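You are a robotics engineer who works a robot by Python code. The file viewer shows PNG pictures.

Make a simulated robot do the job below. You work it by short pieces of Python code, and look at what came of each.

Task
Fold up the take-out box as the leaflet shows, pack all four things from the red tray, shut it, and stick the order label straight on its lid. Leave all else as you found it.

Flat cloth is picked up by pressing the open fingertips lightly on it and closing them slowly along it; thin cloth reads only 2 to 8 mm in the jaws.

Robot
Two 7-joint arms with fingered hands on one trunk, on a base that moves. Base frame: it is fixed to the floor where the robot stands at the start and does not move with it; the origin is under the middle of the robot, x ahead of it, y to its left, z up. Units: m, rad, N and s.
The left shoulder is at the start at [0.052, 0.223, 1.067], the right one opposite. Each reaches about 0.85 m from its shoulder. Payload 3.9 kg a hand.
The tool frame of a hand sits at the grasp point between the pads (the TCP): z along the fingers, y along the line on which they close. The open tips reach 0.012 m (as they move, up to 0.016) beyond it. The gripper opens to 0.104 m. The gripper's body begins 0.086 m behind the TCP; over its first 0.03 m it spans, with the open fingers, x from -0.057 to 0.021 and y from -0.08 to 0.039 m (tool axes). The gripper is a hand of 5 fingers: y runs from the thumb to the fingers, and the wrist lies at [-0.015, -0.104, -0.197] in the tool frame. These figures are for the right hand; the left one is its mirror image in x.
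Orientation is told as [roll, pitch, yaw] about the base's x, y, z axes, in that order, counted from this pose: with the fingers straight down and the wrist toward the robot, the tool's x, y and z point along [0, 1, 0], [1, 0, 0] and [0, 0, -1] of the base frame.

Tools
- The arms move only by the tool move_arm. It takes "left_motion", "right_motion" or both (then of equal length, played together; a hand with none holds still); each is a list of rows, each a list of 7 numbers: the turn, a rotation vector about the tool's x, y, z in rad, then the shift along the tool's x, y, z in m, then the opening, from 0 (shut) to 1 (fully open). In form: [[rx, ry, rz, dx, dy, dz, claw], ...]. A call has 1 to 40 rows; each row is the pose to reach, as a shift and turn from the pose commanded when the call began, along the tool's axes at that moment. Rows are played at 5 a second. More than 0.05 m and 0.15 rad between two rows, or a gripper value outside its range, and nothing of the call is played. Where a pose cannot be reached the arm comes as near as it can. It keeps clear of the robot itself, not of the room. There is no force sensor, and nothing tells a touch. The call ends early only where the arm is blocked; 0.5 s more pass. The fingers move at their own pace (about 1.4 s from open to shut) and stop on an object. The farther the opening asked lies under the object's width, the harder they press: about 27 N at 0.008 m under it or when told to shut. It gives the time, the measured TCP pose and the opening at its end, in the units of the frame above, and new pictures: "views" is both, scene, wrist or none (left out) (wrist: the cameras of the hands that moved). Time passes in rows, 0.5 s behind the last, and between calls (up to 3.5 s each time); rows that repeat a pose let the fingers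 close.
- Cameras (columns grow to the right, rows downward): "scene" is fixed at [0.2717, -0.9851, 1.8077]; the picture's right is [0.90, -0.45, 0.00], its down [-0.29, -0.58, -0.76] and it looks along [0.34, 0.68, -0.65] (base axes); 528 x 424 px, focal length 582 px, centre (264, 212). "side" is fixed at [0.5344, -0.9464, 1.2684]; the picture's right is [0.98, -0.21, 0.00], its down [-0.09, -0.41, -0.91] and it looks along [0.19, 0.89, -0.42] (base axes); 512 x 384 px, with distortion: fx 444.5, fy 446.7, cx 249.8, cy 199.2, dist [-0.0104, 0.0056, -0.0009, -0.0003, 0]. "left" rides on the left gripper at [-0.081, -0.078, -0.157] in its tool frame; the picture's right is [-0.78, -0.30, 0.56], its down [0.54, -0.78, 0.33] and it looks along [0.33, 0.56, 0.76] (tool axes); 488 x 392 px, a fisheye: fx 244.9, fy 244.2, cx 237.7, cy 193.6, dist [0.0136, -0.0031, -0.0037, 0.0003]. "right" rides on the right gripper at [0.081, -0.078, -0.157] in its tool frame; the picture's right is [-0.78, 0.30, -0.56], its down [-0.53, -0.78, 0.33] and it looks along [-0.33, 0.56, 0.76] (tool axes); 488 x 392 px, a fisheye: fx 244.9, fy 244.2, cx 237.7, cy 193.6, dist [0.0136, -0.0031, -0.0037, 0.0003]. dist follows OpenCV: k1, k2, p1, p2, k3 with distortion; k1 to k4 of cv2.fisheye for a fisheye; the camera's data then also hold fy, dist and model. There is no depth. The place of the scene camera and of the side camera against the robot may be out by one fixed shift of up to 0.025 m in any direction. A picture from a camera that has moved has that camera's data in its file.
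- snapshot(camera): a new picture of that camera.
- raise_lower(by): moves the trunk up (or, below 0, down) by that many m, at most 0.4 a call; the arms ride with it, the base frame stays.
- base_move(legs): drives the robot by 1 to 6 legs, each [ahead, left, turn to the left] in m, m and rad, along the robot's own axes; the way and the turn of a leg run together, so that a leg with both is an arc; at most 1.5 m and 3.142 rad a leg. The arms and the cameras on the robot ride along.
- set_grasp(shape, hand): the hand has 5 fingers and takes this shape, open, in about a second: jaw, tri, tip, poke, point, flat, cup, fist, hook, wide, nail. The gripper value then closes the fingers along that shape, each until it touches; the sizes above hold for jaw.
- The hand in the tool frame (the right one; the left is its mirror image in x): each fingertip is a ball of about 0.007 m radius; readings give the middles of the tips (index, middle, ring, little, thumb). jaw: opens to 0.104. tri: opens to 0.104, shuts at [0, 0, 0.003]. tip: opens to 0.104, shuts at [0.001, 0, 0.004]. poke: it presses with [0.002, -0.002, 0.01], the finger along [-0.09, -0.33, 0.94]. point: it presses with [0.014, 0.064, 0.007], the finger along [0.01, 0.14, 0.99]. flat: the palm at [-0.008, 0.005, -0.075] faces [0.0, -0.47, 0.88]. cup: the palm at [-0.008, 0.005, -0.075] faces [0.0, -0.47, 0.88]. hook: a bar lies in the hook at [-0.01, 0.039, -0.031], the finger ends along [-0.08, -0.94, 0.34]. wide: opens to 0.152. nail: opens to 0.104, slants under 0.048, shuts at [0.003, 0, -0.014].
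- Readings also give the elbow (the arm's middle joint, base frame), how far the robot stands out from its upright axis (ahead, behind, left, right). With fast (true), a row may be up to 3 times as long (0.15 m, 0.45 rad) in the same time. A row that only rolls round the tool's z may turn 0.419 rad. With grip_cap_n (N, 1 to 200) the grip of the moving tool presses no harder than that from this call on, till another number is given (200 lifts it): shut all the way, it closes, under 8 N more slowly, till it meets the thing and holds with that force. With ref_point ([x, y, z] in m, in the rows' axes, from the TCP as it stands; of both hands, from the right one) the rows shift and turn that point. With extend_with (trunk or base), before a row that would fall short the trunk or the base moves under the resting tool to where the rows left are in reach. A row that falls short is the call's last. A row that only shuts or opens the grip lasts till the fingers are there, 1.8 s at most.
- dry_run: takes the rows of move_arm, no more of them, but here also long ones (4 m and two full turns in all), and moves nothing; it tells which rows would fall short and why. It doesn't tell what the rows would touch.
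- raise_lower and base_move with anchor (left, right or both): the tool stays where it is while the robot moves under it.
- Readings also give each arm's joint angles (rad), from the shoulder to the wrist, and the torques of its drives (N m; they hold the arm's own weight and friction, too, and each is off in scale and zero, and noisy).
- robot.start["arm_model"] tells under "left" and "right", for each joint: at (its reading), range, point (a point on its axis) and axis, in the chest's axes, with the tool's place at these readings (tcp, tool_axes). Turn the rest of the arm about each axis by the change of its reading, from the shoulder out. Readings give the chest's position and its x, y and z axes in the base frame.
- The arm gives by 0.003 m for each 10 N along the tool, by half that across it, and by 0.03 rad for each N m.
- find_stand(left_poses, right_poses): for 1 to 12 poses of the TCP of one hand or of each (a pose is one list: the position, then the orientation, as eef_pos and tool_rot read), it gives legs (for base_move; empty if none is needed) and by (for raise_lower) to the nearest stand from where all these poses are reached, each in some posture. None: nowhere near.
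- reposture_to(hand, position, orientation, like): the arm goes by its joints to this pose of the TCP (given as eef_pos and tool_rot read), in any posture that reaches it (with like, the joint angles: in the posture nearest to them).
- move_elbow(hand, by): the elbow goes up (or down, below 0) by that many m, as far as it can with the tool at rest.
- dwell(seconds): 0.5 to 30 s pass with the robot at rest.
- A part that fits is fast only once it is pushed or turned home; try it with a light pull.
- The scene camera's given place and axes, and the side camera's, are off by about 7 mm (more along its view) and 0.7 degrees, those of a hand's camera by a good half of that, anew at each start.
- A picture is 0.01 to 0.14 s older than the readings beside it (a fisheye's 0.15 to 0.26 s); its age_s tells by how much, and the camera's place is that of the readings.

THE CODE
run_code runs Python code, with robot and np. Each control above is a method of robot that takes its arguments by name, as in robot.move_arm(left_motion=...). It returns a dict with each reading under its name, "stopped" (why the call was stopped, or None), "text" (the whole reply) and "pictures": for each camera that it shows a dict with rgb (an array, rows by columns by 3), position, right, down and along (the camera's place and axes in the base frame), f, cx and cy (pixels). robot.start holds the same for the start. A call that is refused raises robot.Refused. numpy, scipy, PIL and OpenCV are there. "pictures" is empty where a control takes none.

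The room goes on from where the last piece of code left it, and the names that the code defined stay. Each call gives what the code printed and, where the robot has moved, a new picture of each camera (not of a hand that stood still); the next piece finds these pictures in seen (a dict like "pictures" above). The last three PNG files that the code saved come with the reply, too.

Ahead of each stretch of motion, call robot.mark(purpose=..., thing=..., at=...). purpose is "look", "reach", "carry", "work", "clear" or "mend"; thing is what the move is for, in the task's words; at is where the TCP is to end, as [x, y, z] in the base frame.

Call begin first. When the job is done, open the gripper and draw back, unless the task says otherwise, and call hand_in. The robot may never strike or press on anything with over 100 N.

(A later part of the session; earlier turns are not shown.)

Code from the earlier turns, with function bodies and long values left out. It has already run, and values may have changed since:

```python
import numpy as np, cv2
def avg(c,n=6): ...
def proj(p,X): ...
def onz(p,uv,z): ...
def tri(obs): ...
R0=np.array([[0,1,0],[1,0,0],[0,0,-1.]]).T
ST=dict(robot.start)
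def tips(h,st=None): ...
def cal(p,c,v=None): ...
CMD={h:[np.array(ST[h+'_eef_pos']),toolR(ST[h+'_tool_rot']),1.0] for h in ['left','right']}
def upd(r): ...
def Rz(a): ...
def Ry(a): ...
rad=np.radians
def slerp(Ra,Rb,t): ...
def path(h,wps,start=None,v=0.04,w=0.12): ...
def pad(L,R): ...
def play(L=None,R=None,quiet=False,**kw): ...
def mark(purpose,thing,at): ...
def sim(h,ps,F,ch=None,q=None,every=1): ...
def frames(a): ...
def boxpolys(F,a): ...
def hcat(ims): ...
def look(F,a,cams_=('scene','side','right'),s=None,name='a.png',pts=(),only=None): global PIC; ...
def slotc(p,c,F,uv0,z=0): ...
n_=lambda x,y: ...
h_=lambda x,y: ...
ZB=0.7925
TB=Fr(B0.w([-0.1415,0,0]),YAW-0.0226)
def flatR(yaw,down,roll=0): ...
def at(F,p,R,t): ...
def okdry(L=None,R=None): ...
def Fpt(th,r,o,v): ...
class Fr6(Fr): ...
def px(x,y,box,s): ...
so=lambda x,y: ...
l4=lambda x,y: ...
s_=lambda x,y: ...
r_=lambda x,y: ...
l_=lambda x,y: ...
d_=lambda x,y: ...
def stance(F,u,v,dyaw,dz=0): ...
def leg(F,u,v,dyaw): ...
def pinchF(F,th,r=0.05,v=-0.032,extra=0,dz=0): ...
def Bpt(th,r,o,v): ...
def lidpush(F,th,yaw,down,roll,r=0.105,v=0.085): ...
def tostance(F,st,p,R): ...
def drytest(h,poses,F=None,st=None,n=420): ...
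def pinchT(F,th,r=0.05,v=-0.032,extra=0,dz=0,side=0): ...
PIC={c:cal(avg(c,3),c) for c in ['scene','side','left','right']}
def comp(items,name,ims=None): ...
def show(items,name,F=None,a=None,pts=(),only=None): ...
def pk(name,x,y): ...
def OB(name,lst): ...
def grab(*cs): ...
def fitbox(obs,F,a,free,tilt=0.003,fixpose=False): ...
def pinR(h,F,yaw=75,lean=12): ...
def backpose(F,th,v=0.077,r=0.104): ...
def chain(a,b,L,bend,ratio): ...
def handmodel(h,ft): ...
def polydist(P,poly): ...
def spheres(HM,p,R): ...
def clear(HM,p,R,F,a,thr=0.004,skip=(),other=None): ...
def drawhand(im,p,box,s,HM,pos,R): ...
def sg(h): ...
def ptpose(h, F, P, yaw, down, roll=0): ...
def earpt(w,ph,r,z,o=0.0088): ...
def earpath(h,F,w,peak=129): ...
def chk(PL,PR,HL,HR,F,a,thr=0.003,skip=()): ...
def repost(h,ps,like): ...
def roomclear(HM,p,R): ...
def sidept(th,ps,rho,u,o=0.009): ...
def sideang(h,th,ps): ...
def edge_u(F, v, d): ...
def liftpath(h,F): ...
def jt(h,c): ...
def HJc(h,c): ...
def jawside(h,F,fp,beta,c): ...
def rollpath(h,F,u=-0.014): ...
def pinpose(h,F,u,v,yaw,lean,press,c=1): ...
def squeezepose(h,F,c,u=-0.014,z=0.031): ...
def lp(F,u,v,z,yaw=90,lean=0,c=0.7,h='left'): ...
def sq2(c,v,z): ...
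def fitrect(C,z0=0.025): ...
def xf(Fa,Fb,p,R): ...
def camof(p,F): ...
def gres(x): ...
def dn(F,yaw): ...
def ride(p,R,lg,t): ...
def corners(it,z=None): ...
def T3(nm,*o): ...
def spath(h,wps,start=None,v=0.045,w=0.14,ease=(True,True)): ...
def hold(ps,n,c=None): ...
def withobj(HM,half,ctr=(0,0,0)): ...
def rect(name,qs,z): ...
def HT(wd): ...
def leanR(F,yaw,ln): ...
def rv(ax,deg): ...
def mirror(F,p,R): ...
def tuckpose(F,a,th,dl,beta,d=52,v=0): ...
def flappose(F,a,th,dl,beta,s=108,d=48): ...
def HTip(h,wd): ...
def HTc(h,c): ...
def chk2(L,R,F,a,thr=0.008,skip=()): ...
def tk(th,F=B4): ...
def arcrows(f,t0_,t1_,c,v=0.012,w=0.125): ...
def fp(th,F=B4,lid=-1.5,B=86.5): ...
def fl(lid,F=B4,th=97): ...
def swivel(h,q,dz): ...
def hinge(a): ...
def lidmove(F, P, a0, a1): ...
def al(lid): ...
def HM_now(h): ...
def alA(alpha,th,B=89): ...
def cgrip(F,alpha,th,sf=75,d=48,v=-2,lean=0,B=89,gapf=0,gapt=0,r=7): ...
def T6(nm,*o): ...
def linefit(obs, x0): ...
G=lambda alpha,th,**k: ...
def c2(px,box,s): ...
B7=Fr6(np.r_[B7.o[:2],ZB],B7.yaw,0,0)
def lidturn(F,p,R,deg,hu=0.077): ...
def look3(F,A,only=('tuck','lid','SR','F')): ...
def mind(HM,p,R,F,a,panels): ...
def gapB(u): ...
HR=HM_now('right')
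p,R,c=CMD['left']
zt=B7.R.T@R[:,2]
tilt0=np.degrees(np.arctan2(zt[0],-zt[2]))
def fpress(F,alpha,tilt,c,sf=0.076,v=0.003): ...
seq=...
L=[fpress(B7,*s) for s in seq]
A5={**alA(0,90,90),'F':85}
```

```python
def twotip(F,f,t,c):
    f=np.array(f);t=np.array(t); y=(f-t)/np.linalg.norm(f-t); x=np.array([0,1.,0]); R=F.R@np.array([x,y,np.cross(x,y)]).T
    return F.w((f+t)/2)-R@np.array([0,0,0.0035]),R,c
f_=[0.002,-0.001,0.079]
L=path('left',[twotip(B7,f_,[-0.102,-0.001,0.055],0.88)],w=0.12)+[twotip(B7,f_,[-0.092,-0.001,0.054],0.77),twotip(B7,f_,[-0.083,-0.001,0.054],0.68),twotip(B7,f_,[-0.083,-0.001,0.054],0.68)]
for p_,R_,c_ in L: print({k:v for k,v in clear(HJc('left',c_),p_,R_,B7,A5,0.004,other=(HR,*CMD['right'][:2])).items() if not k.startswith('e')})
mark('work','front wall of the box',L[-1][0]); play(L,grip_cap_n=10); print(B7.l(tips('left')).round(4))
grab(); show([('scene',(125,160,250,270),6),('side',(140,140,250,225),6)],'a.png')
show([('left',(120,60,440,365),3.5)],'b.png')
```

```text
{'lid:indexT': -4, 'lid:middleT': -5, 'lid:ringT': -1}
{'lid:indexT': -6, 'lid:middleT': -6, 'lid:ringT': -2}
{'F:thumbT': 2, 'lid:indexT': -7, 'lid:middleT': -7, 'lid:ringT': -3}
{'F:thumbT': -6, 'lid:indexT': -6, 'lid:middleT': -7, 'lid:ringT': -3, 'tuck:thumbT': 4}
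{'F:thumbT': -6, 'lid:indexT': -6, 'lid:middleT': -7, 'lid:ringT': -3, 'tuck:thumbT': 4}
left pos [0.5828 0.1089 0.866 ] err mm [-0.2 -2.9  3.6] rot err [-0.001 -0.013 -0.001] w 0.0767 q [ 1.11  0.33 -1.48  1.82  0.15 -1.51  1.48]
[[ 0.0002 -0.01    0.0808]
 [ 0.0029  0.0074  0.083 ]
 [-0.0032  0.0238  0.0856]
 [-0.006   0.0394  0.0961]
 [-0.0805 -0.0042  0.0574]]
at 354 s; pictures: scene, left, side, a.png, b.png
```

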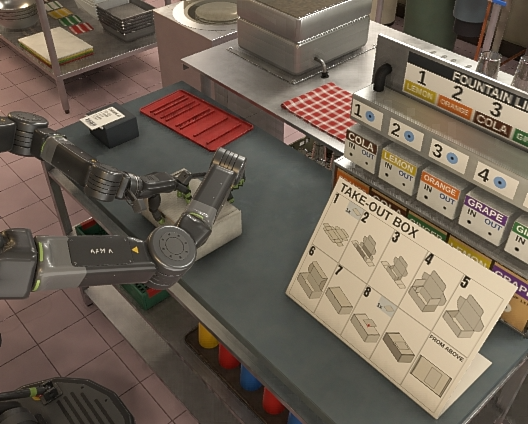

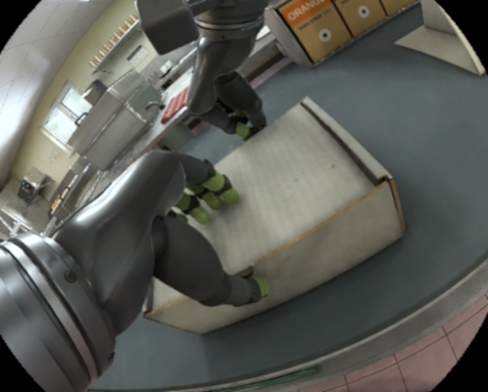

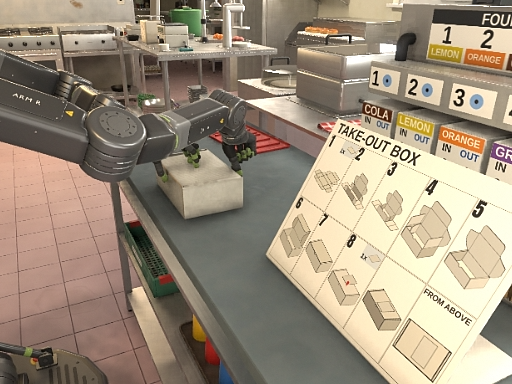

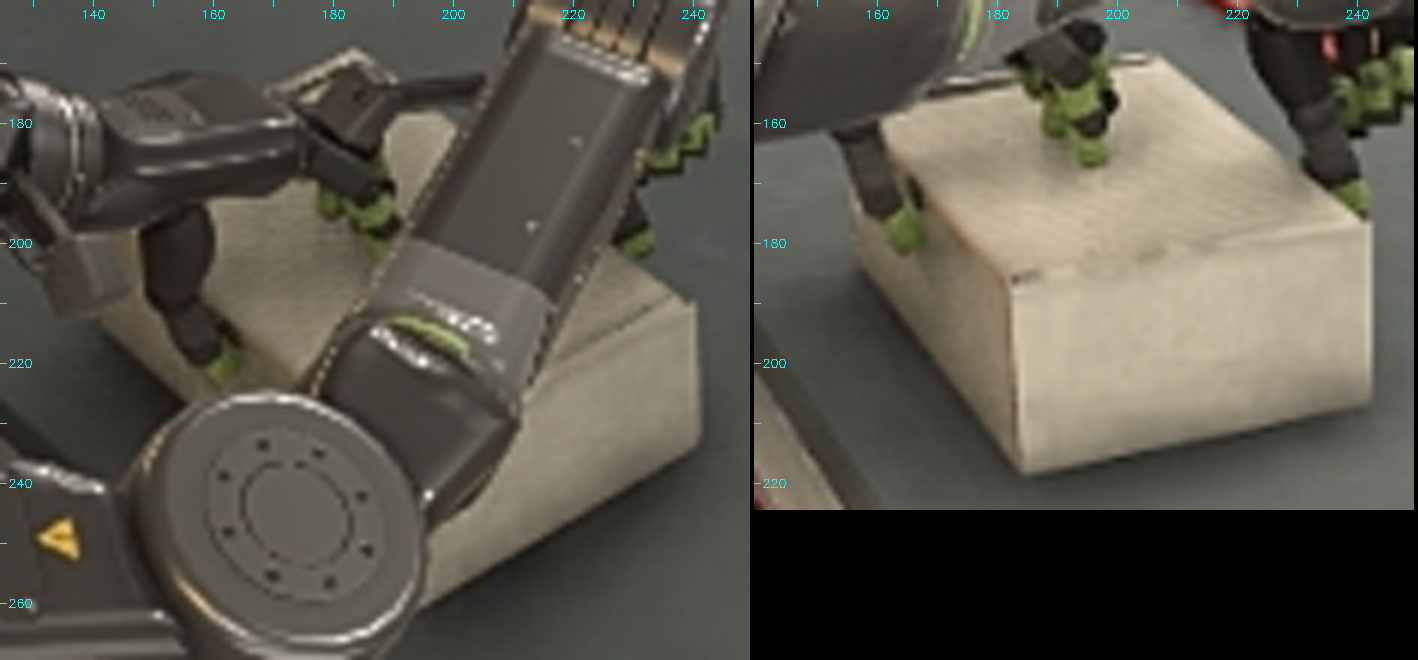

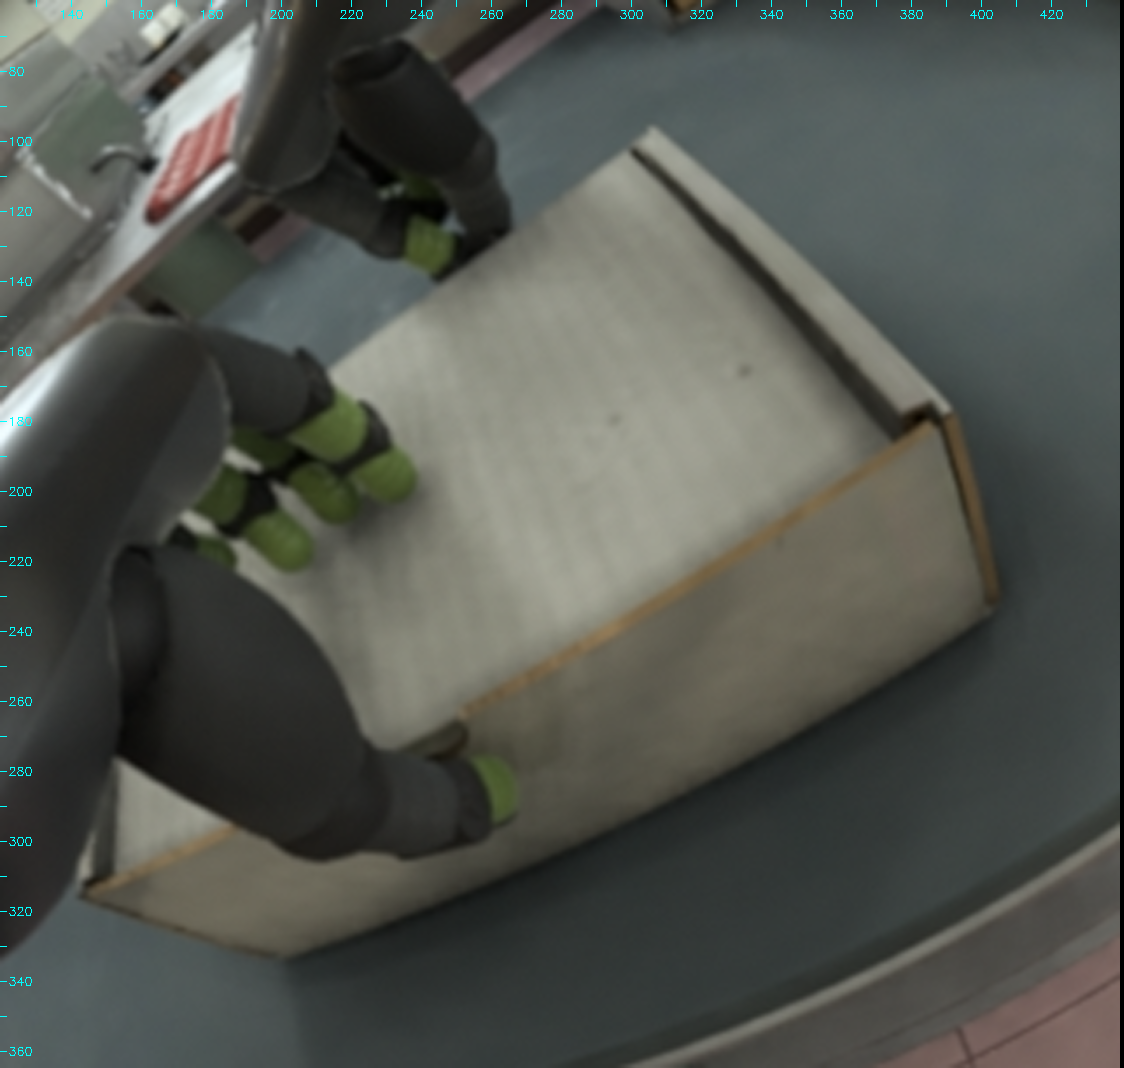

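```python
show([('side8',(388,312,456,384),12),('scene8',(404,350,452,402),14)],'a.png')
show([('left_disp',(175,135,270,245),7),('scene8',(70,95,145,155),8)],'b.png')
print(TB.l(np.array([[0.602,0.598,0.865],[0.583,0.675,0.865],[0.4745,0.642,0.865]])).round(4))
```

```text
[[0.2333 0.5023 0.0725]
 [0.2346 0.5816 0.0725]
 [0.1212 0.5774 0.0725]]
at 354 s; pictures: a.png, b.png
```

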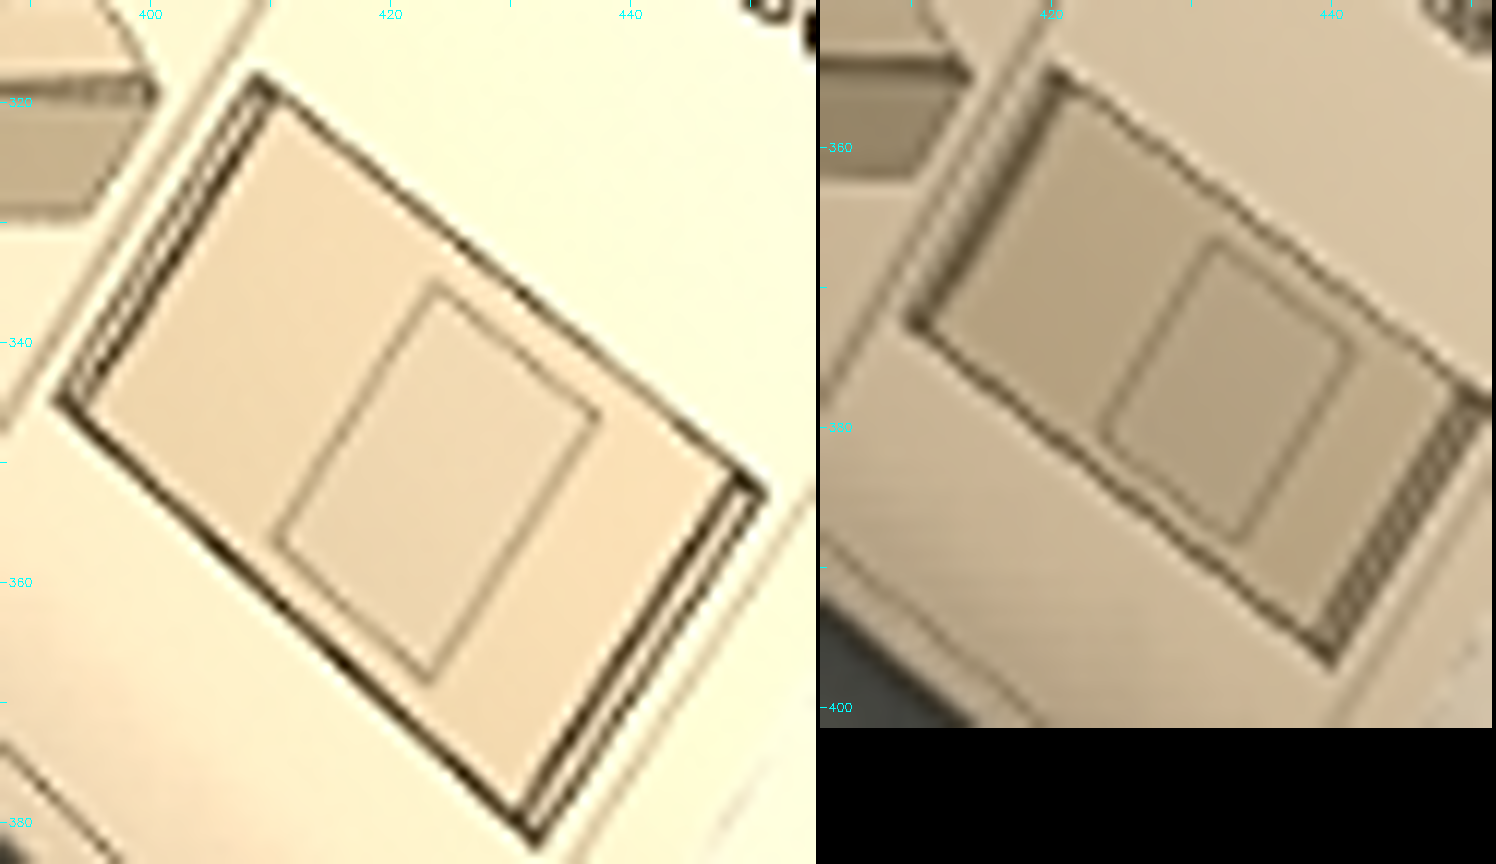

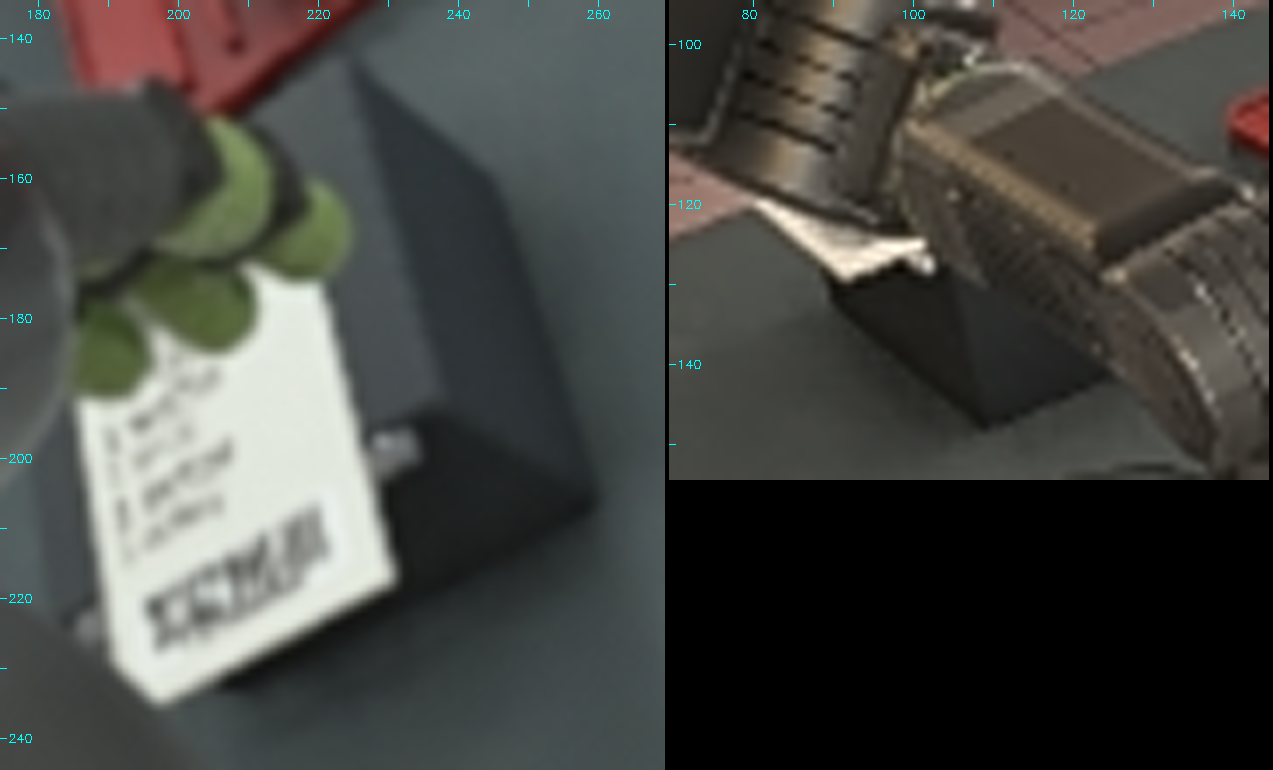

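```python
for box_,lab in (([(256,74),(768,494),(535,848),(54,399)],[(436,284),(600,415),(430,685),(273,540)]),([(1048,62),(1494,405),(1330,668),(905,322)],[(1215,238),(1357,350),(1240,545),(1100,435)])):
    H=cv2.getPerspectiveTransform(np.float32(box_),np.float32([(121,77),(-121,77),(-121,-77),(121,-77)]))
    o=cv2.perspectiveTransform(np.float32([lab]),H)[0]; print('v,u',o.round(1).tolist(),o.mean(0).round(1))
show([('scene',(70,95,145,155),9),('side',(135,105,200,155),9)],'b.png')
```

```text
v,u [[17.299999237060547, 58.5], [-58.400001525878906, 60.20000076293945], [-59.900001525878906, -58.70000076293945], [17.399999618530273, -58.5]] [-20.9   0.4]
v,u [[17.0, 58.099998474121094], [-60.29999923706055, 57.29999923706055], [-60.599998474121094, -56.900001525878906], [17.200000762939453, -58.20000076293945]] [-21.7   0.1]
at 354 s; pictures: b.png
```

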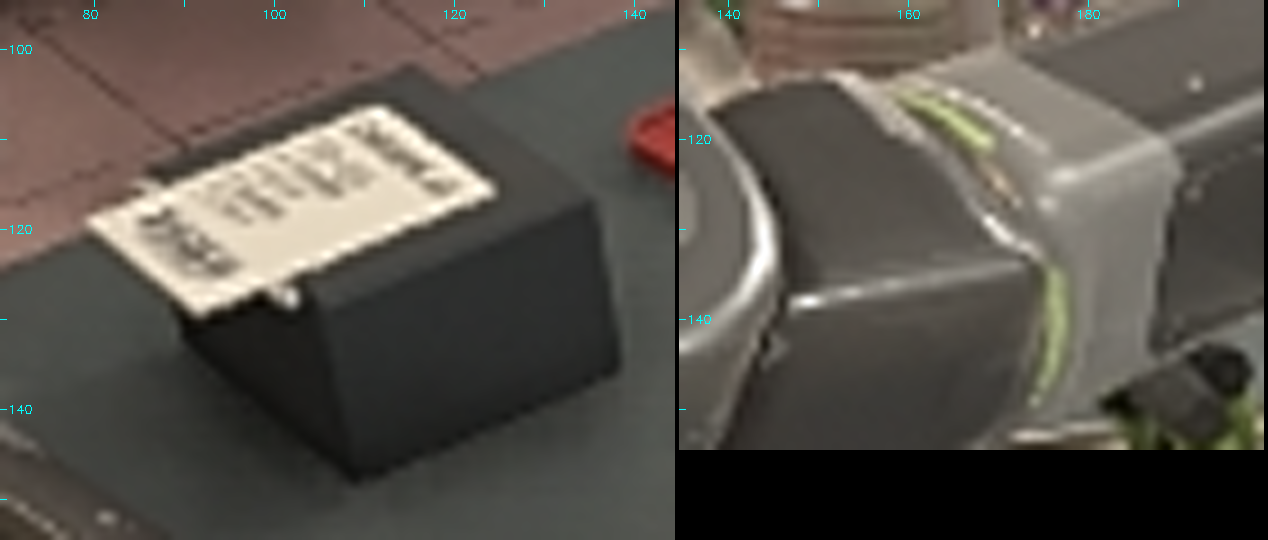

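```python
p,R,c=CMD['left']; pr,Rr,_=CMD['right']
L=[twotip(B7,[0.002,-0.001,0.081],[-0.097,-0.001,0.056],0.86)]
L+=spath('left',[(L[0][0]+B7.R@[-0.003,0,0.025],None,0.88),(B7.w([-0.075,0.045,0.15]),rv(B7.R[:,1],-8)@L[0][1],0.8)],start=L[0],v=0.03,ease=(True,False))
wait=(B7.w([0.06,-0.075,0.16]),dn(B7,60),0.0)
Rr_=[(pr+B7.R@[0.004,0,0.002],Rr,0)]+spath('right',[(pr+B7.R@[0.006,0,0.05],Rr,0),wait],start=(pr+B7.R@[0.004,0,0.002],Rr,0),v=0.03)
La_,Ra_=pad(L,Rr_)
for l,r in zip(La_,Ra_): print({k:v for k,v in clear(HJc('left',l[2]),l[0],l[1],B7,A5,-0.001,other=(HR,r[0],r[1])).items()},end=' ')
if okdry(L,Rr_):
    mark('clear','lid',L[-1][0]); play(L,Rr_)
    grab(); show([('scene',(125,160,250,270),6),('side',(140,140,250,225),6)],'a.png')
    show([('left',(120,40,470,365),3)],'b.png'); show([('right',(0,60,380,392),3)],'c.png')
```

```text
{'lid:indexT': -4, 'lid:middleT': -4} {} {} {} {} {} {} left pos [0.5376 0.1463 0.9426] err mm [-1.7 -2.   0.1] rot err [ 0.002  0.003 -0.001] w 0.0842 q [ 1.18  0.48 -1.44  2.15  0.17 -1.69  1.48]
right pos [0.7001 0.0634 0.9532] err mm [ 0.7 -1.3  0.7] rot err [ 0.004  0.002 -0.001] w 0.0002 q [ 1.28  0.38 -1.    1.14  1.37 -1.24 -0.45]
at 359 s; pictures: scene, right, left, side, a.png, b.png, c.png
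```

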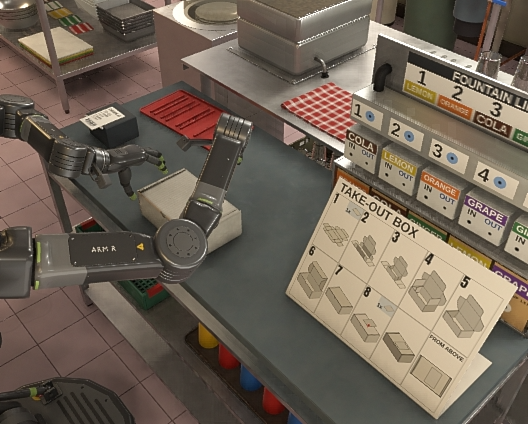

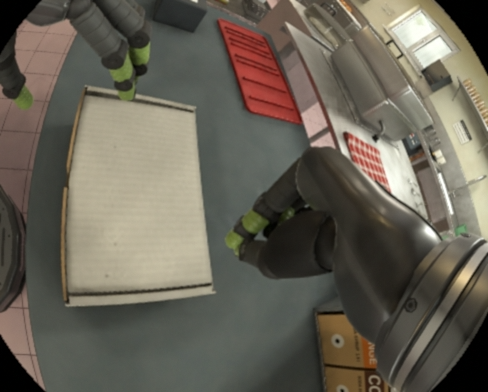

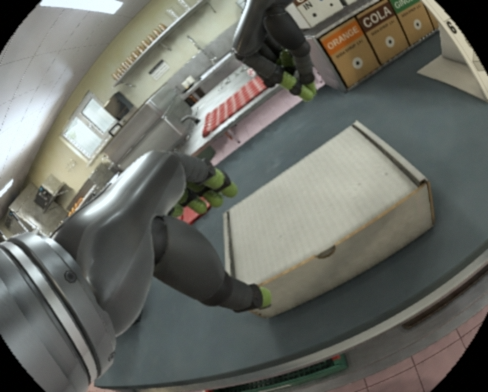

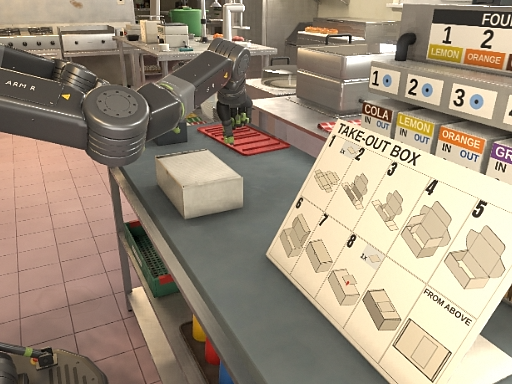

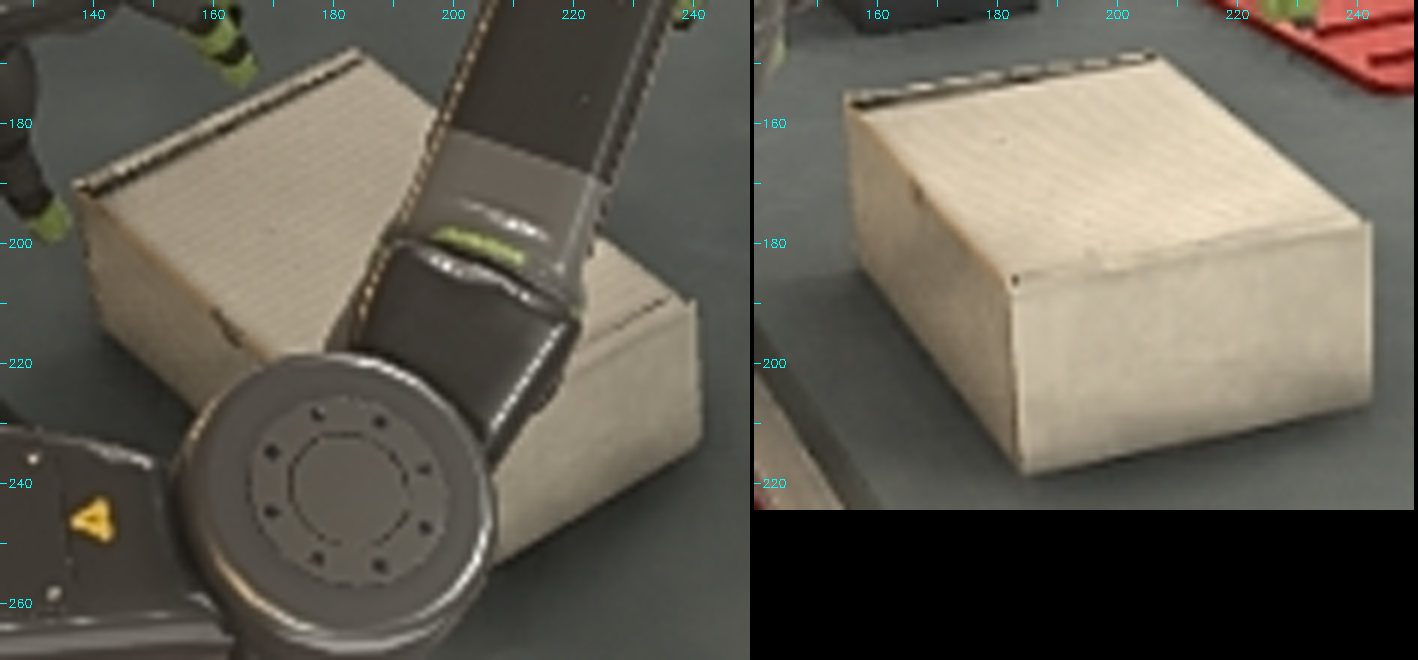

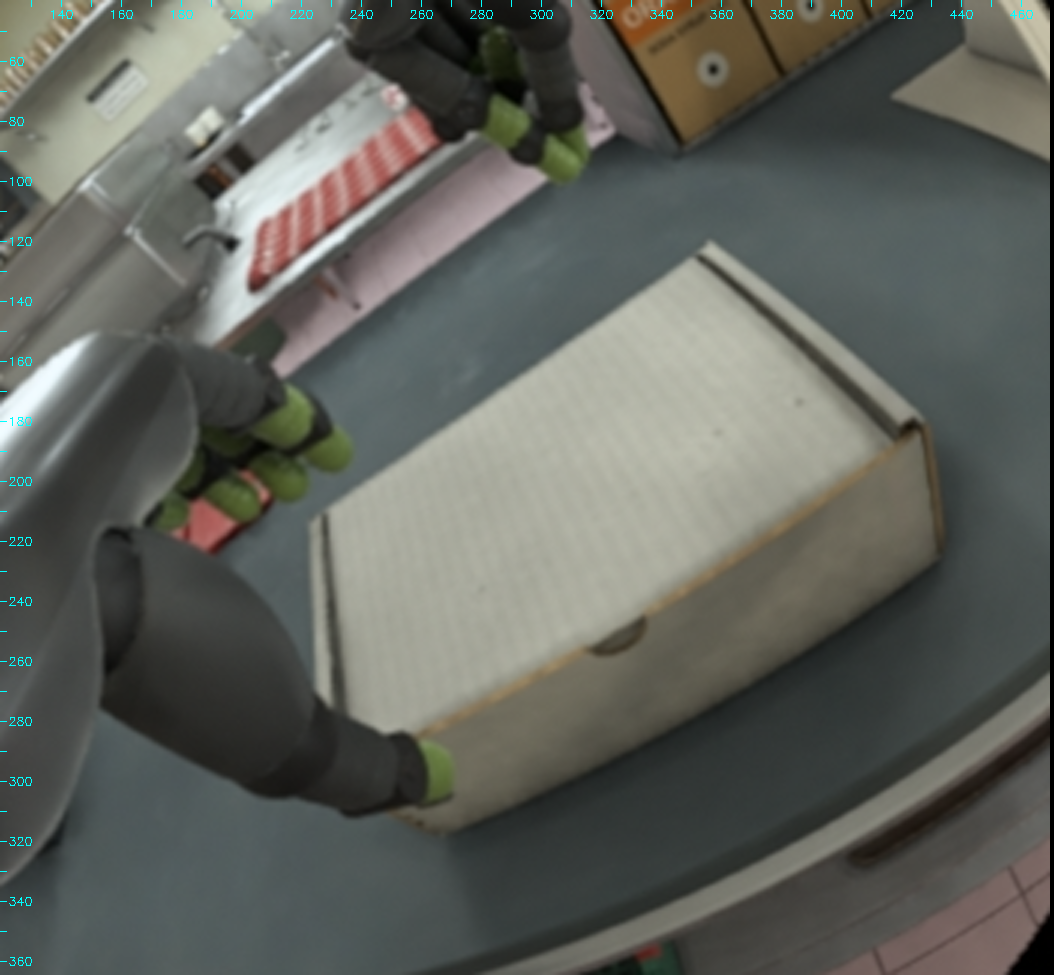

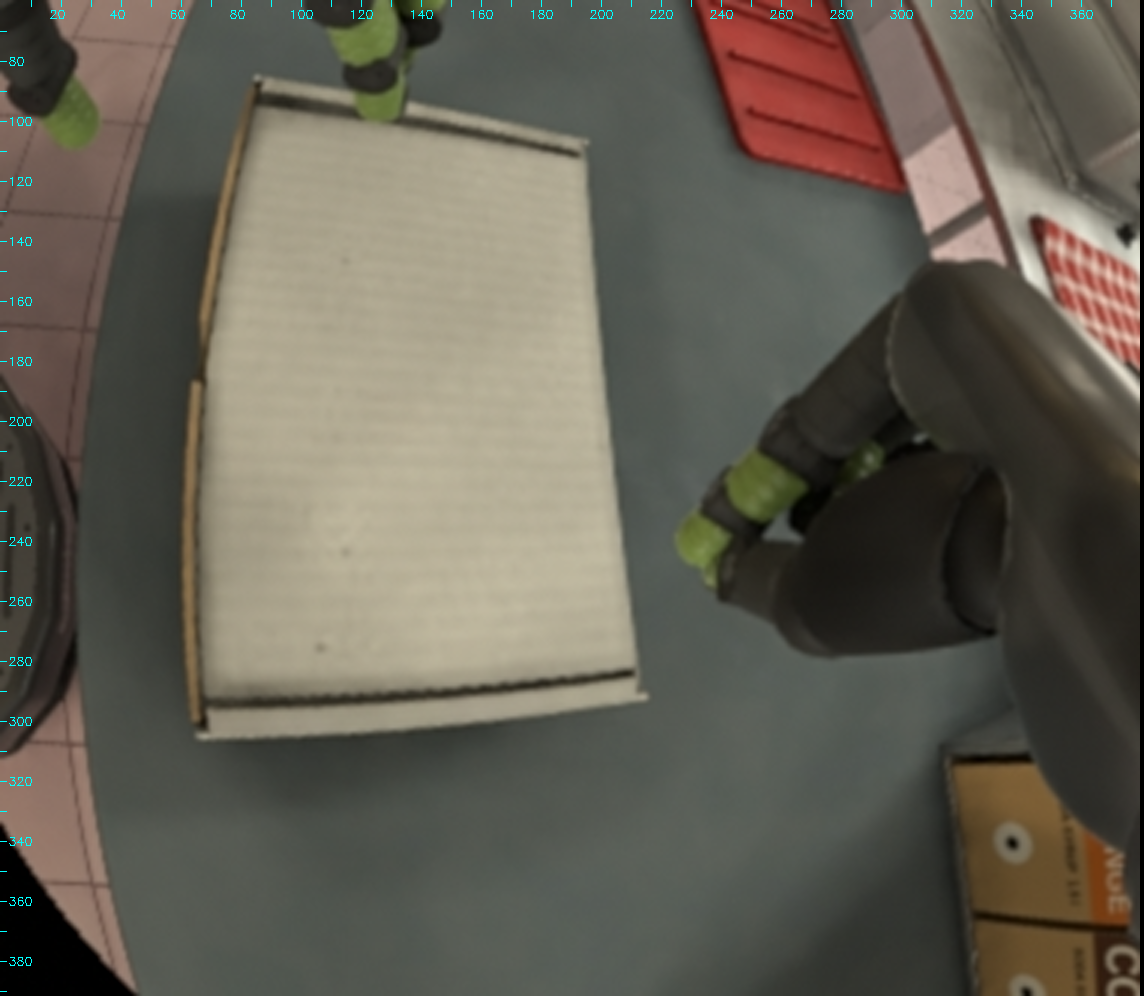

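```python
obs=OB('a.png',[('SR',(76,-119,-2),703,438),('SR',(-76,-119,-2),1026,476),('SR',(76,-119,-2),1371,402),('SR',(76,-198,-2),1371,222),('SR',(76,-198,-2),697,302),('SL',(-76,198,-2),74,182),('SL',(76,198,-2),356,47),('SL',(-76,198,-2),845,92),('SR',(-76,-198,-2),1016,292)])+OB('b.png',[('SR',(76,-198,-2),709,240),('SR',(-76,-198,-2),927,425),('SR',(-76,-119,-2),943,553)])+OB('c.png',[('SR',(76,-198,-2),648,699),('SR',(-76,-198,-2),196,740),('SL',(-76,198,-2),255,76),('SL',(76,198,-2),589,141)])
A5={**alA(-1,90,90),'F':90.5}
B8,_=fitbox(obs,B7,A5,[],tilt=0.0005); B8=Fr6(np.r_[B8.o[:2],ZB],B8.yaw,0,0); B6=B8
T6('speck1',('b.png',799,402),('c.png',321,648)); T6('speck2',('b.png',717,433),('c.png',346,552)); T6('speck3',('b.png',481,590),('c.png',345,260))
T6('SR rear top',('b.png',709,240),('c.png',648,699),('a.png',1371,222))
lb=tri([(PIC['left_disp'],np.array([231.3,217.1])),(PIC['scene'],np.array([70+203/9-.5,95+318/9-.5]))]); print(TB.l(lb[0]),lb[1])
print([TB.l(onz(PIC['scene'],np.array([70+x/9-.5,95+y/9-.5]),lb[0][2])).round(4) for x,y in((87,220),(378,104),(499,190),(296,300),(318,308))])
```

```text
pose in table frame [ 1.348e-01  3.740e-02 -1.000e-04] yaw deg -0.2 roll,pitch [ 0.2 -0.2] {}
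 res [0.9 0.8 0.7 0.7 0.4 0.3 1.  0.7 1.2 0.5 2.3 0.6 0.9 0.9 0.4 0.3]
speck1 [-0.0342 -0.094   0.0722] [[-0.3, 0.1], [-0.1, 0.3]]
speck2 [-0.0243 -0.0635  0.0728] [[-0.2, 0.1], [-0.1, 0.2]]
speck3 [-0.0272  0.0419  0.073 ] [[-0.3, 0.0], [-0.1, 0.3]]
SR rear top [ 0.0752 -0.1198  0.0782] [[-0.3, -0.5], [-1.1, -0.2], [0.3, 0.0]]
[0.11998555 0.5015066  0.07095814] [array([0.4, 0.8]), array([ 0.4, -0.3])]
[array([0.1191, 0.5814, 0.071 ]), array([0.2326, 0.5831, 0.071 ]), array([0.2343, 0.5053, 0.071 ]), array([0.1471, 0.4899, 0.071 ]), array([0.1501, 0.4807, 0.071 ])]
at 359 s; pictures: none, as the robot has not moved
```

```python
def horR(F,yaw,pitch): return Rz(F.yaw+rad(yaw))@Ry(rad(-(90-pitch)))@R0
Rl=horR(TB,1.4,20); Pl=TB.w([0.1325,0.542,0.071]); gl=Pl-Rl@np.array([0,0,0.003])
prel=(gl+TB.R@[-0.045,-0.001,0.006],Rl,0.36)
p,R,c=CMD['left']
Lp=spath('left',[(TB.w([0.06,0.25,0.15]),slerp(R,Rl,0.3),0.6),(TB.w([0.06,0.44,0.115]),slerp(R,Rl,0.75),0.45),(TB.w([0.072,0.53,0.085]),slerp(R,Rl,0.97),0.38),prel])
print(len(Lp)); q=sim('left',Lp,TB,every=2)
HT3=HT(0.036)
for i,(p_,R_,c_) in enumerate(Lp+[(gl,Rl,0.3)]):
    k=clear(HT3,p_,R_,B8,A5,0.025)
    if k: print(i,k)
q=sim('left',[(gl,Rl,0)],TB,q=q)
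Rpl=horR(B8,0,20); pl=B8.w([-0.042,-0.021,0.11])
Lb=spath('left',[(gl+[0,0,0.04]+TB.R@[-0.02,0,0],Rl,0),(TB.w([0.085,0.3,0.14]),Rpl,0),(pl+[0,0,0.025],Rpl,0),(pl,Rpl,0)],start=(gl,Rl,0))
q=sim('left',Lb,TB,q=q,every=3); print(okdry(Lp+Lb))
```

```text
13
0 e0.000 [ 1.17  0.56 -1.45  2.19  0.13 -1.64  1.48] tcp [0.058 0.104 0.15 ] wr [-0.117  0.121  0.288] el [-0.126  0.422  0.262]
2 e0.000 [ 1.12  0.86 -1.49  2.31 -0.05 -1.46  1.53] tcp [0.059 0.187 0.15 ] wr [-0.132  0.203  0.265] el [-0.183  0.501  0.275]
4 e0.000 [ 1.04  1.16 -1.52  2.34 -0.3  -1.21  1.67] tcp [0.06  0.27  0.149] wr [-0.145  0.285  0.238] el [-0.258  0.559  0.301]
6 e0.000 [ 0.9   1.37 -1.55  2.23 -0.72 -1.03  2.01] tcp [0.058 0.352 0.137] wr [-0.159  0.365  0.191] el [-0.318  0.585  0.326]
8 e0.000 [ 0.79  1.43 -1.58  1.99 -1.15 -1.04  2.45] tcp [0.059 0.433 0.117] wr [-0.163  0.445  0.136] el [-0.34   0.59   0.334]
10 e0.000 [ 0.72  1.37 -1.61  1.63 -1.41 -1.19  2.83] tcp [0.068 0.512 0.092] wr [-0.155  0.522  0.076] el [-0.331  0.585  0.315]
12 e0.000 [ 0.71  1.28 -1.61  1.42 -1.47 -1.25  2.97] tcp [0.085 0.541 0.078] wr [-0.137  0.55   0.047] el [-0.314  0.576  0.292]
0 e0.009 [ 0.6   1.16 -1.34  1.26 -1.57 -1.1   2.98] tcp [0.13  0.542 0.072] wr [-0.092  0.551  0.042] el [-0.303  0.561  0.259]
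0 e0.000 [ 0.58  1.23 -1.32  1.35 -1.55 -1.09  2.98] tcp [0.12  0.543 0.09 ] wr [-0.101  0.553  0.059] el [-0.314  0.57   0.274]
3 e0.000 [ 0.57  1.3  -1.3   1.77 -1.36 -1.12  2.6 ] tcp [0.098 0.446 0.134] wr [-0.124  0.459  0.103] el [-0.326  0.579  0.294]
6 e0.000 [ 0.58  1.11 -1.31  1.98 -1.25 -1.2   2.19] tcp [0.086 0.321 0.14 ] wr [-0.135  0.337  0.109] el [-0.297  0.553  0.245]
9 e0.000 [ 0.6   0.78 -1.34  1.99 -1.21 -1.29  1.85] tcp [0.084 0.196 0.14 ] wr [-0.137  0.212  0.109] el [-0.251  0.485  0.176]
12 e0.000 [ 0.64  0.41 -1.37  1.82 -1.21 -1.36  1.66] tcp [0.089 0.071 0.138] wr [-0.132  0.087  0.108] el [-0.211  0.379  0.129]
15 e0.000 [ 0.63  0.24 -1.41  1.62 -1.26 -1.37  1.7 ] tcp [0.093 0.017 0.11 ] wr [-0.128  0.033  0.079] el [-0.206  0.323  0.115]
True
at 361 s; pictures: scene, side
```

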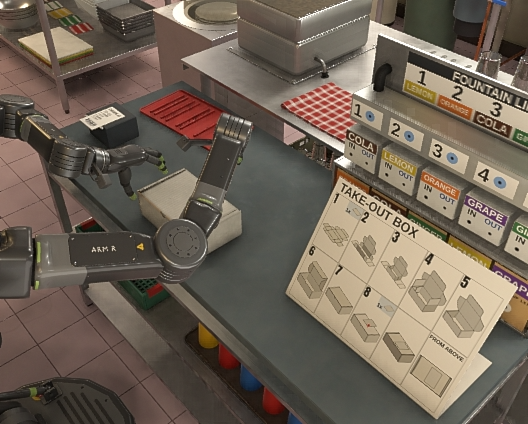

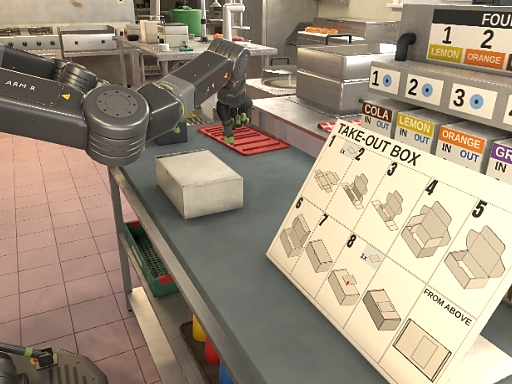

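```python
Rl=horR(TB,1.4+12,20); gl=Pl-Rl@np.array([0,0,0.003]); prel=(gl+TB.R@[-0.05,-0.008,0.008],Rl,0.6)
Lp=spath('left',[(TB.w([0.06,0.25,0.15]),slerp(R,Rl,0.3),0.7),(TB.w([0.06,0.44,0.12]),slerp(R,Rl,0.75),0.65),(TB.w([0.07,0.52,0.09]),slerp(R,Rl,0.97),0.6),prel])
q=sim('left',Lp+[(gl,Rl,0)],TB,every=4); print(clear(HT(0.104),prel[0],Rl,B8,A5,0.03),clear(HT(0.036),gl,Rl,B8,A5,0.03))
if okdry(Lp+[(gl,Rl,0.3)]):
    mark('reach','order label',gl); play(Lp)
    upd(robot.set_grasp(shape='tri',hand='left')); CMD['left'][2]=1.0
    grab(); show([('left',(120,80,420,360),3.5)],'b.png'); show([('scene',(50,85,145,165),7),('side',(110,95,200,160),7)],'a.png')
```

```text
0 e0.000 [ 1.17  0.56 -1.45  2.19  0.13 -1.66  1.49] tcp [0.058 0.104 0.15 ] wr [-0.117  0.119  0.288] el [-0.125  0.421  0.261]
4 e0.000 [ 1.06  1.09 -1.53  2.34 -0.27 -1.35  1.64] tcp [0.06  0.266 0.15 ] wr [-0.145  0.265  0.24 ] el [-0.24   0.548  0.293]
8 e0.000 [ 0.84  1.38 -1.61  2.08 -0.94 -1.2   2.23] tcp [0.059 0.427 0.123] wr [-0.163  0.404  0.145] el [-0.326  0.586  0.324]
12 e0.000 [ 0.73  1.26 -1.64  1.57 -1.21 -1.36  2.68] tcp [0.08  0.533 0.08 ] wr [-0.139  0.497  0.049] el [-0.308  0.574  0.288]
13 e0.000 [ 0.79  1.15 -1.61  1.38 -1.21 -1.25  2.73] tcp [0.13  0.541 0.072] wr [-0.089  0.505  0.041] el [-0.281  0.558  0.269]
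{'table:thumbT': 18} {}
left pos [0.4438 0.5869 0.8747] err mm [-1.8 -2.   2.2] rot err [-0.001  0.     0.   ] w 0.0636 q [ 0.74  1.26 -1.64  1.6  -1.21 -1.36  2.66]
at 369 s; pictures: scene, left, side, b.png, a.png
```

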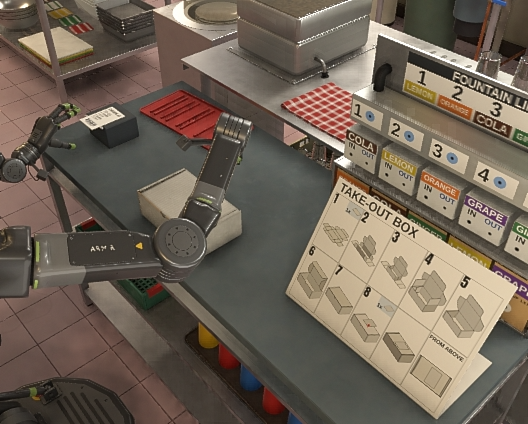

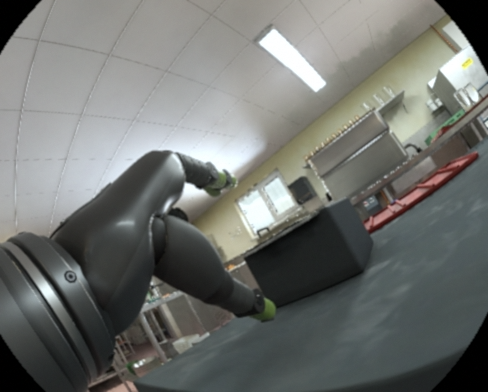

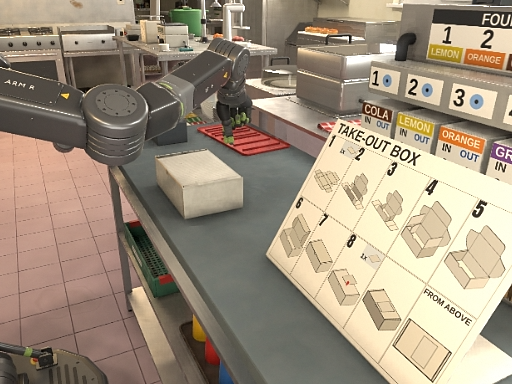

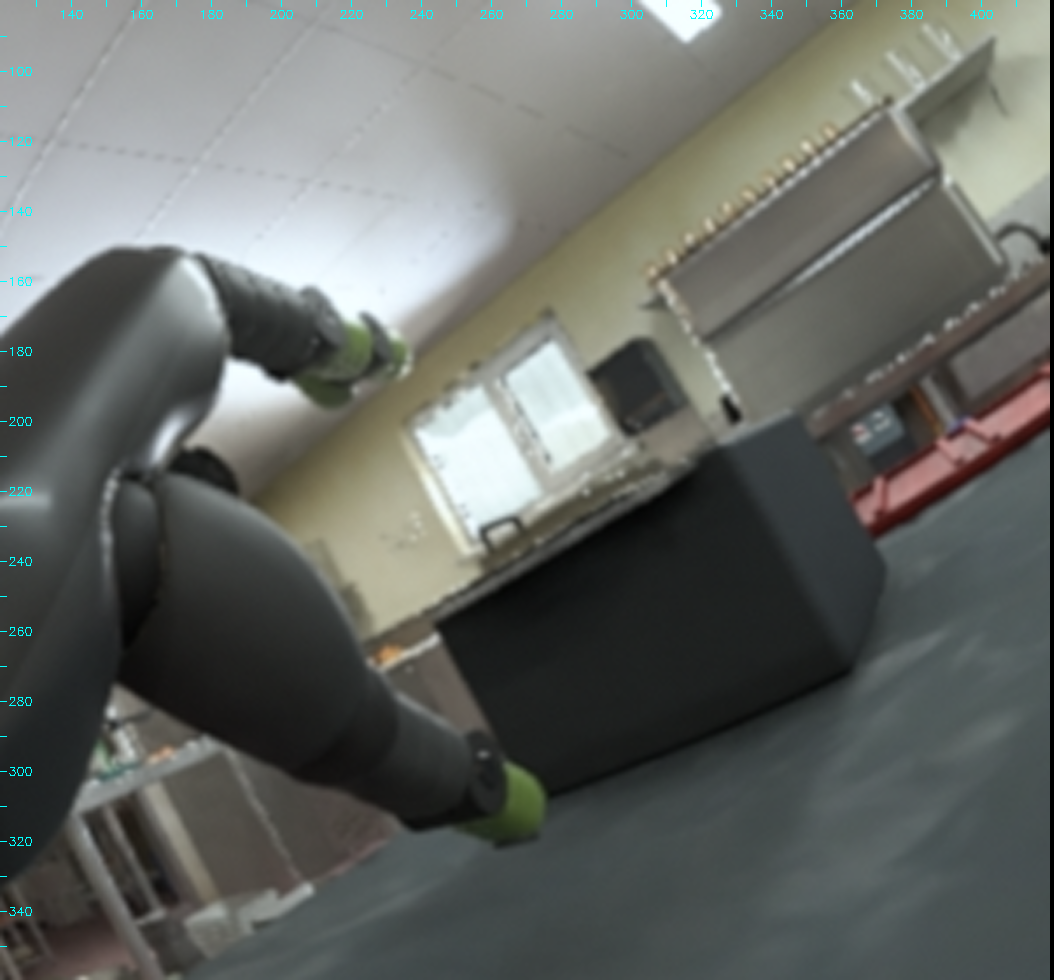

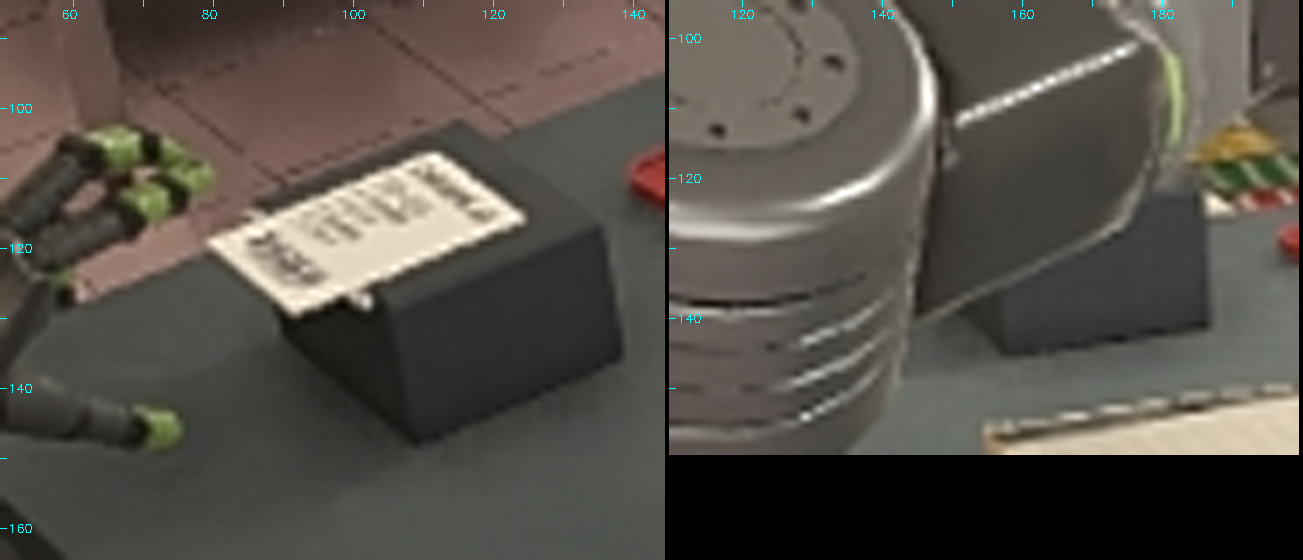

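```python
PIC['left']=cal(avg('left',8),'left'); print(TB.l(PIC['left']['position']))
LC=TB.w(np.array([[0.120,0.5015,0.071],[0.119,0.5814,0.071],[0.2326,0.583,0.071],[0.2343,0.505,0.071]]))
print(proj(PIC['left'],LC).round(1))
show([('left',(215,190,355,275),9)],'b.png',B8,A5,pts=LC,only=[])
```

```text
[-0.07503764  0.41026177  0.06230872]
[[295.8 223.9]
 [235.1 259.6]
 [281.9 236.4]
 [327.2 208.7]]
at 372 s; pictures: b.png
```

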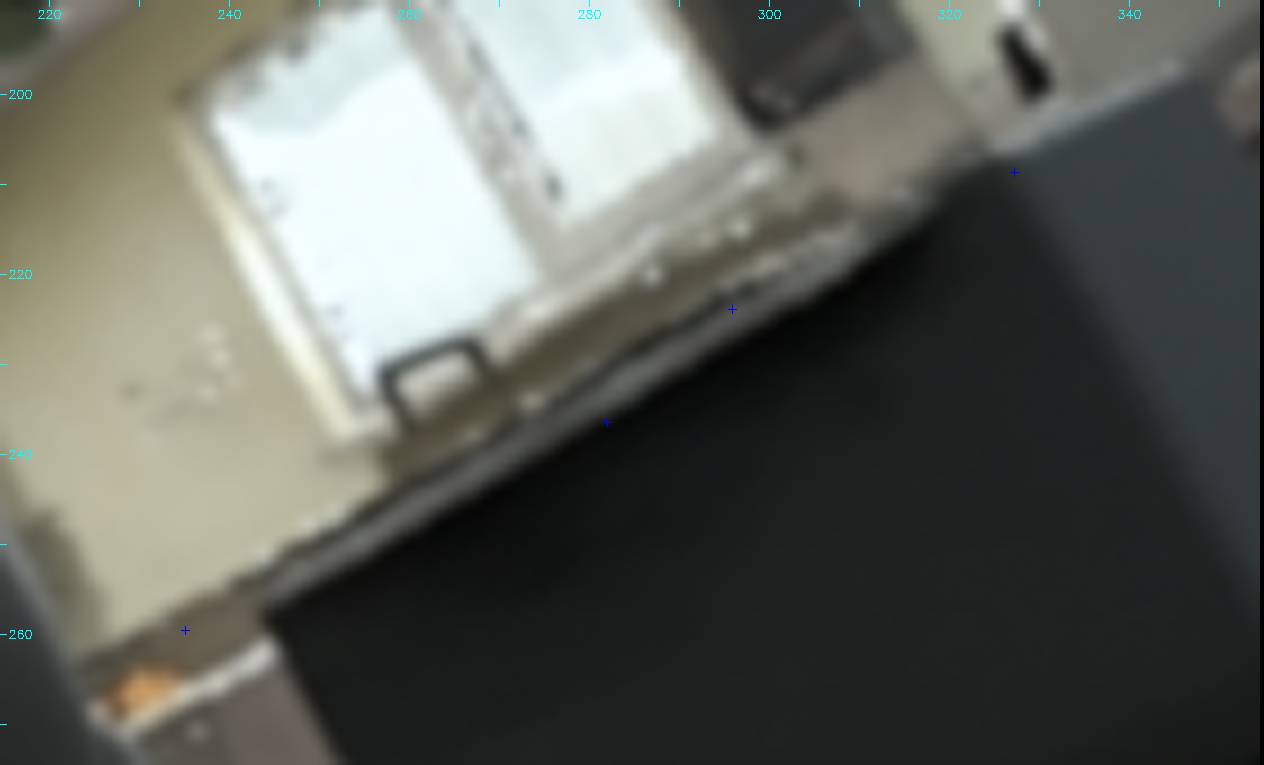

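```python
Pl=TB.w([0.1325,0.5405,0.073]); gl=Pl-Rl@np.array([0,0,0.003])
Lg=path('left',[(gl+TB.R@[-0.03,-0.003,0.002],Rl,0.5,0.025),(gl+TB.R@[-0.012,-0.001,0],Rl,0.3,0.02),(gl,Rl,0.26,0.012)])+hold((gl,Rl,0.26),1)+hold((gl,Rl,0),2)
play(Lg,grip_cap_n=15); print(ST['left_fingertips'],TB.l(tips('left')).round(4))
grab('left','scene'); show([('left',(180,160,380,310),5)],'b.png'); show([('scene',(60,85,145,165),9)],'a.png')
```

```text
left pos [0.4924 0.6069 0.8692] err mm [ 0.1 -1.   2.7] rot err [-0.001 -0.005 -0.   ] w 0.0001 q [ 0.82  1.16 -1.64  1.41 -1.19 -1.27  2.71]
[[-0.0102, 0.0038, 0.0041], [0.0092, 0.0037, 0.0026], [0.0251, -0.0068, -0.059], [0.0359, -0.0083, -0.0645], [-0.0008, -0.0074, 0.0022]] [[0.1369 0.5301 0.0789]
 [0.131  0.5487 0.0793]
 [0.0675 0.5499 0.0902]
 [0.0595 0.5591 0.0906]
 [0.1294 0.538  0.069 ]]
at 377 s; pictures: scene, left, side, b.png, a.png
```

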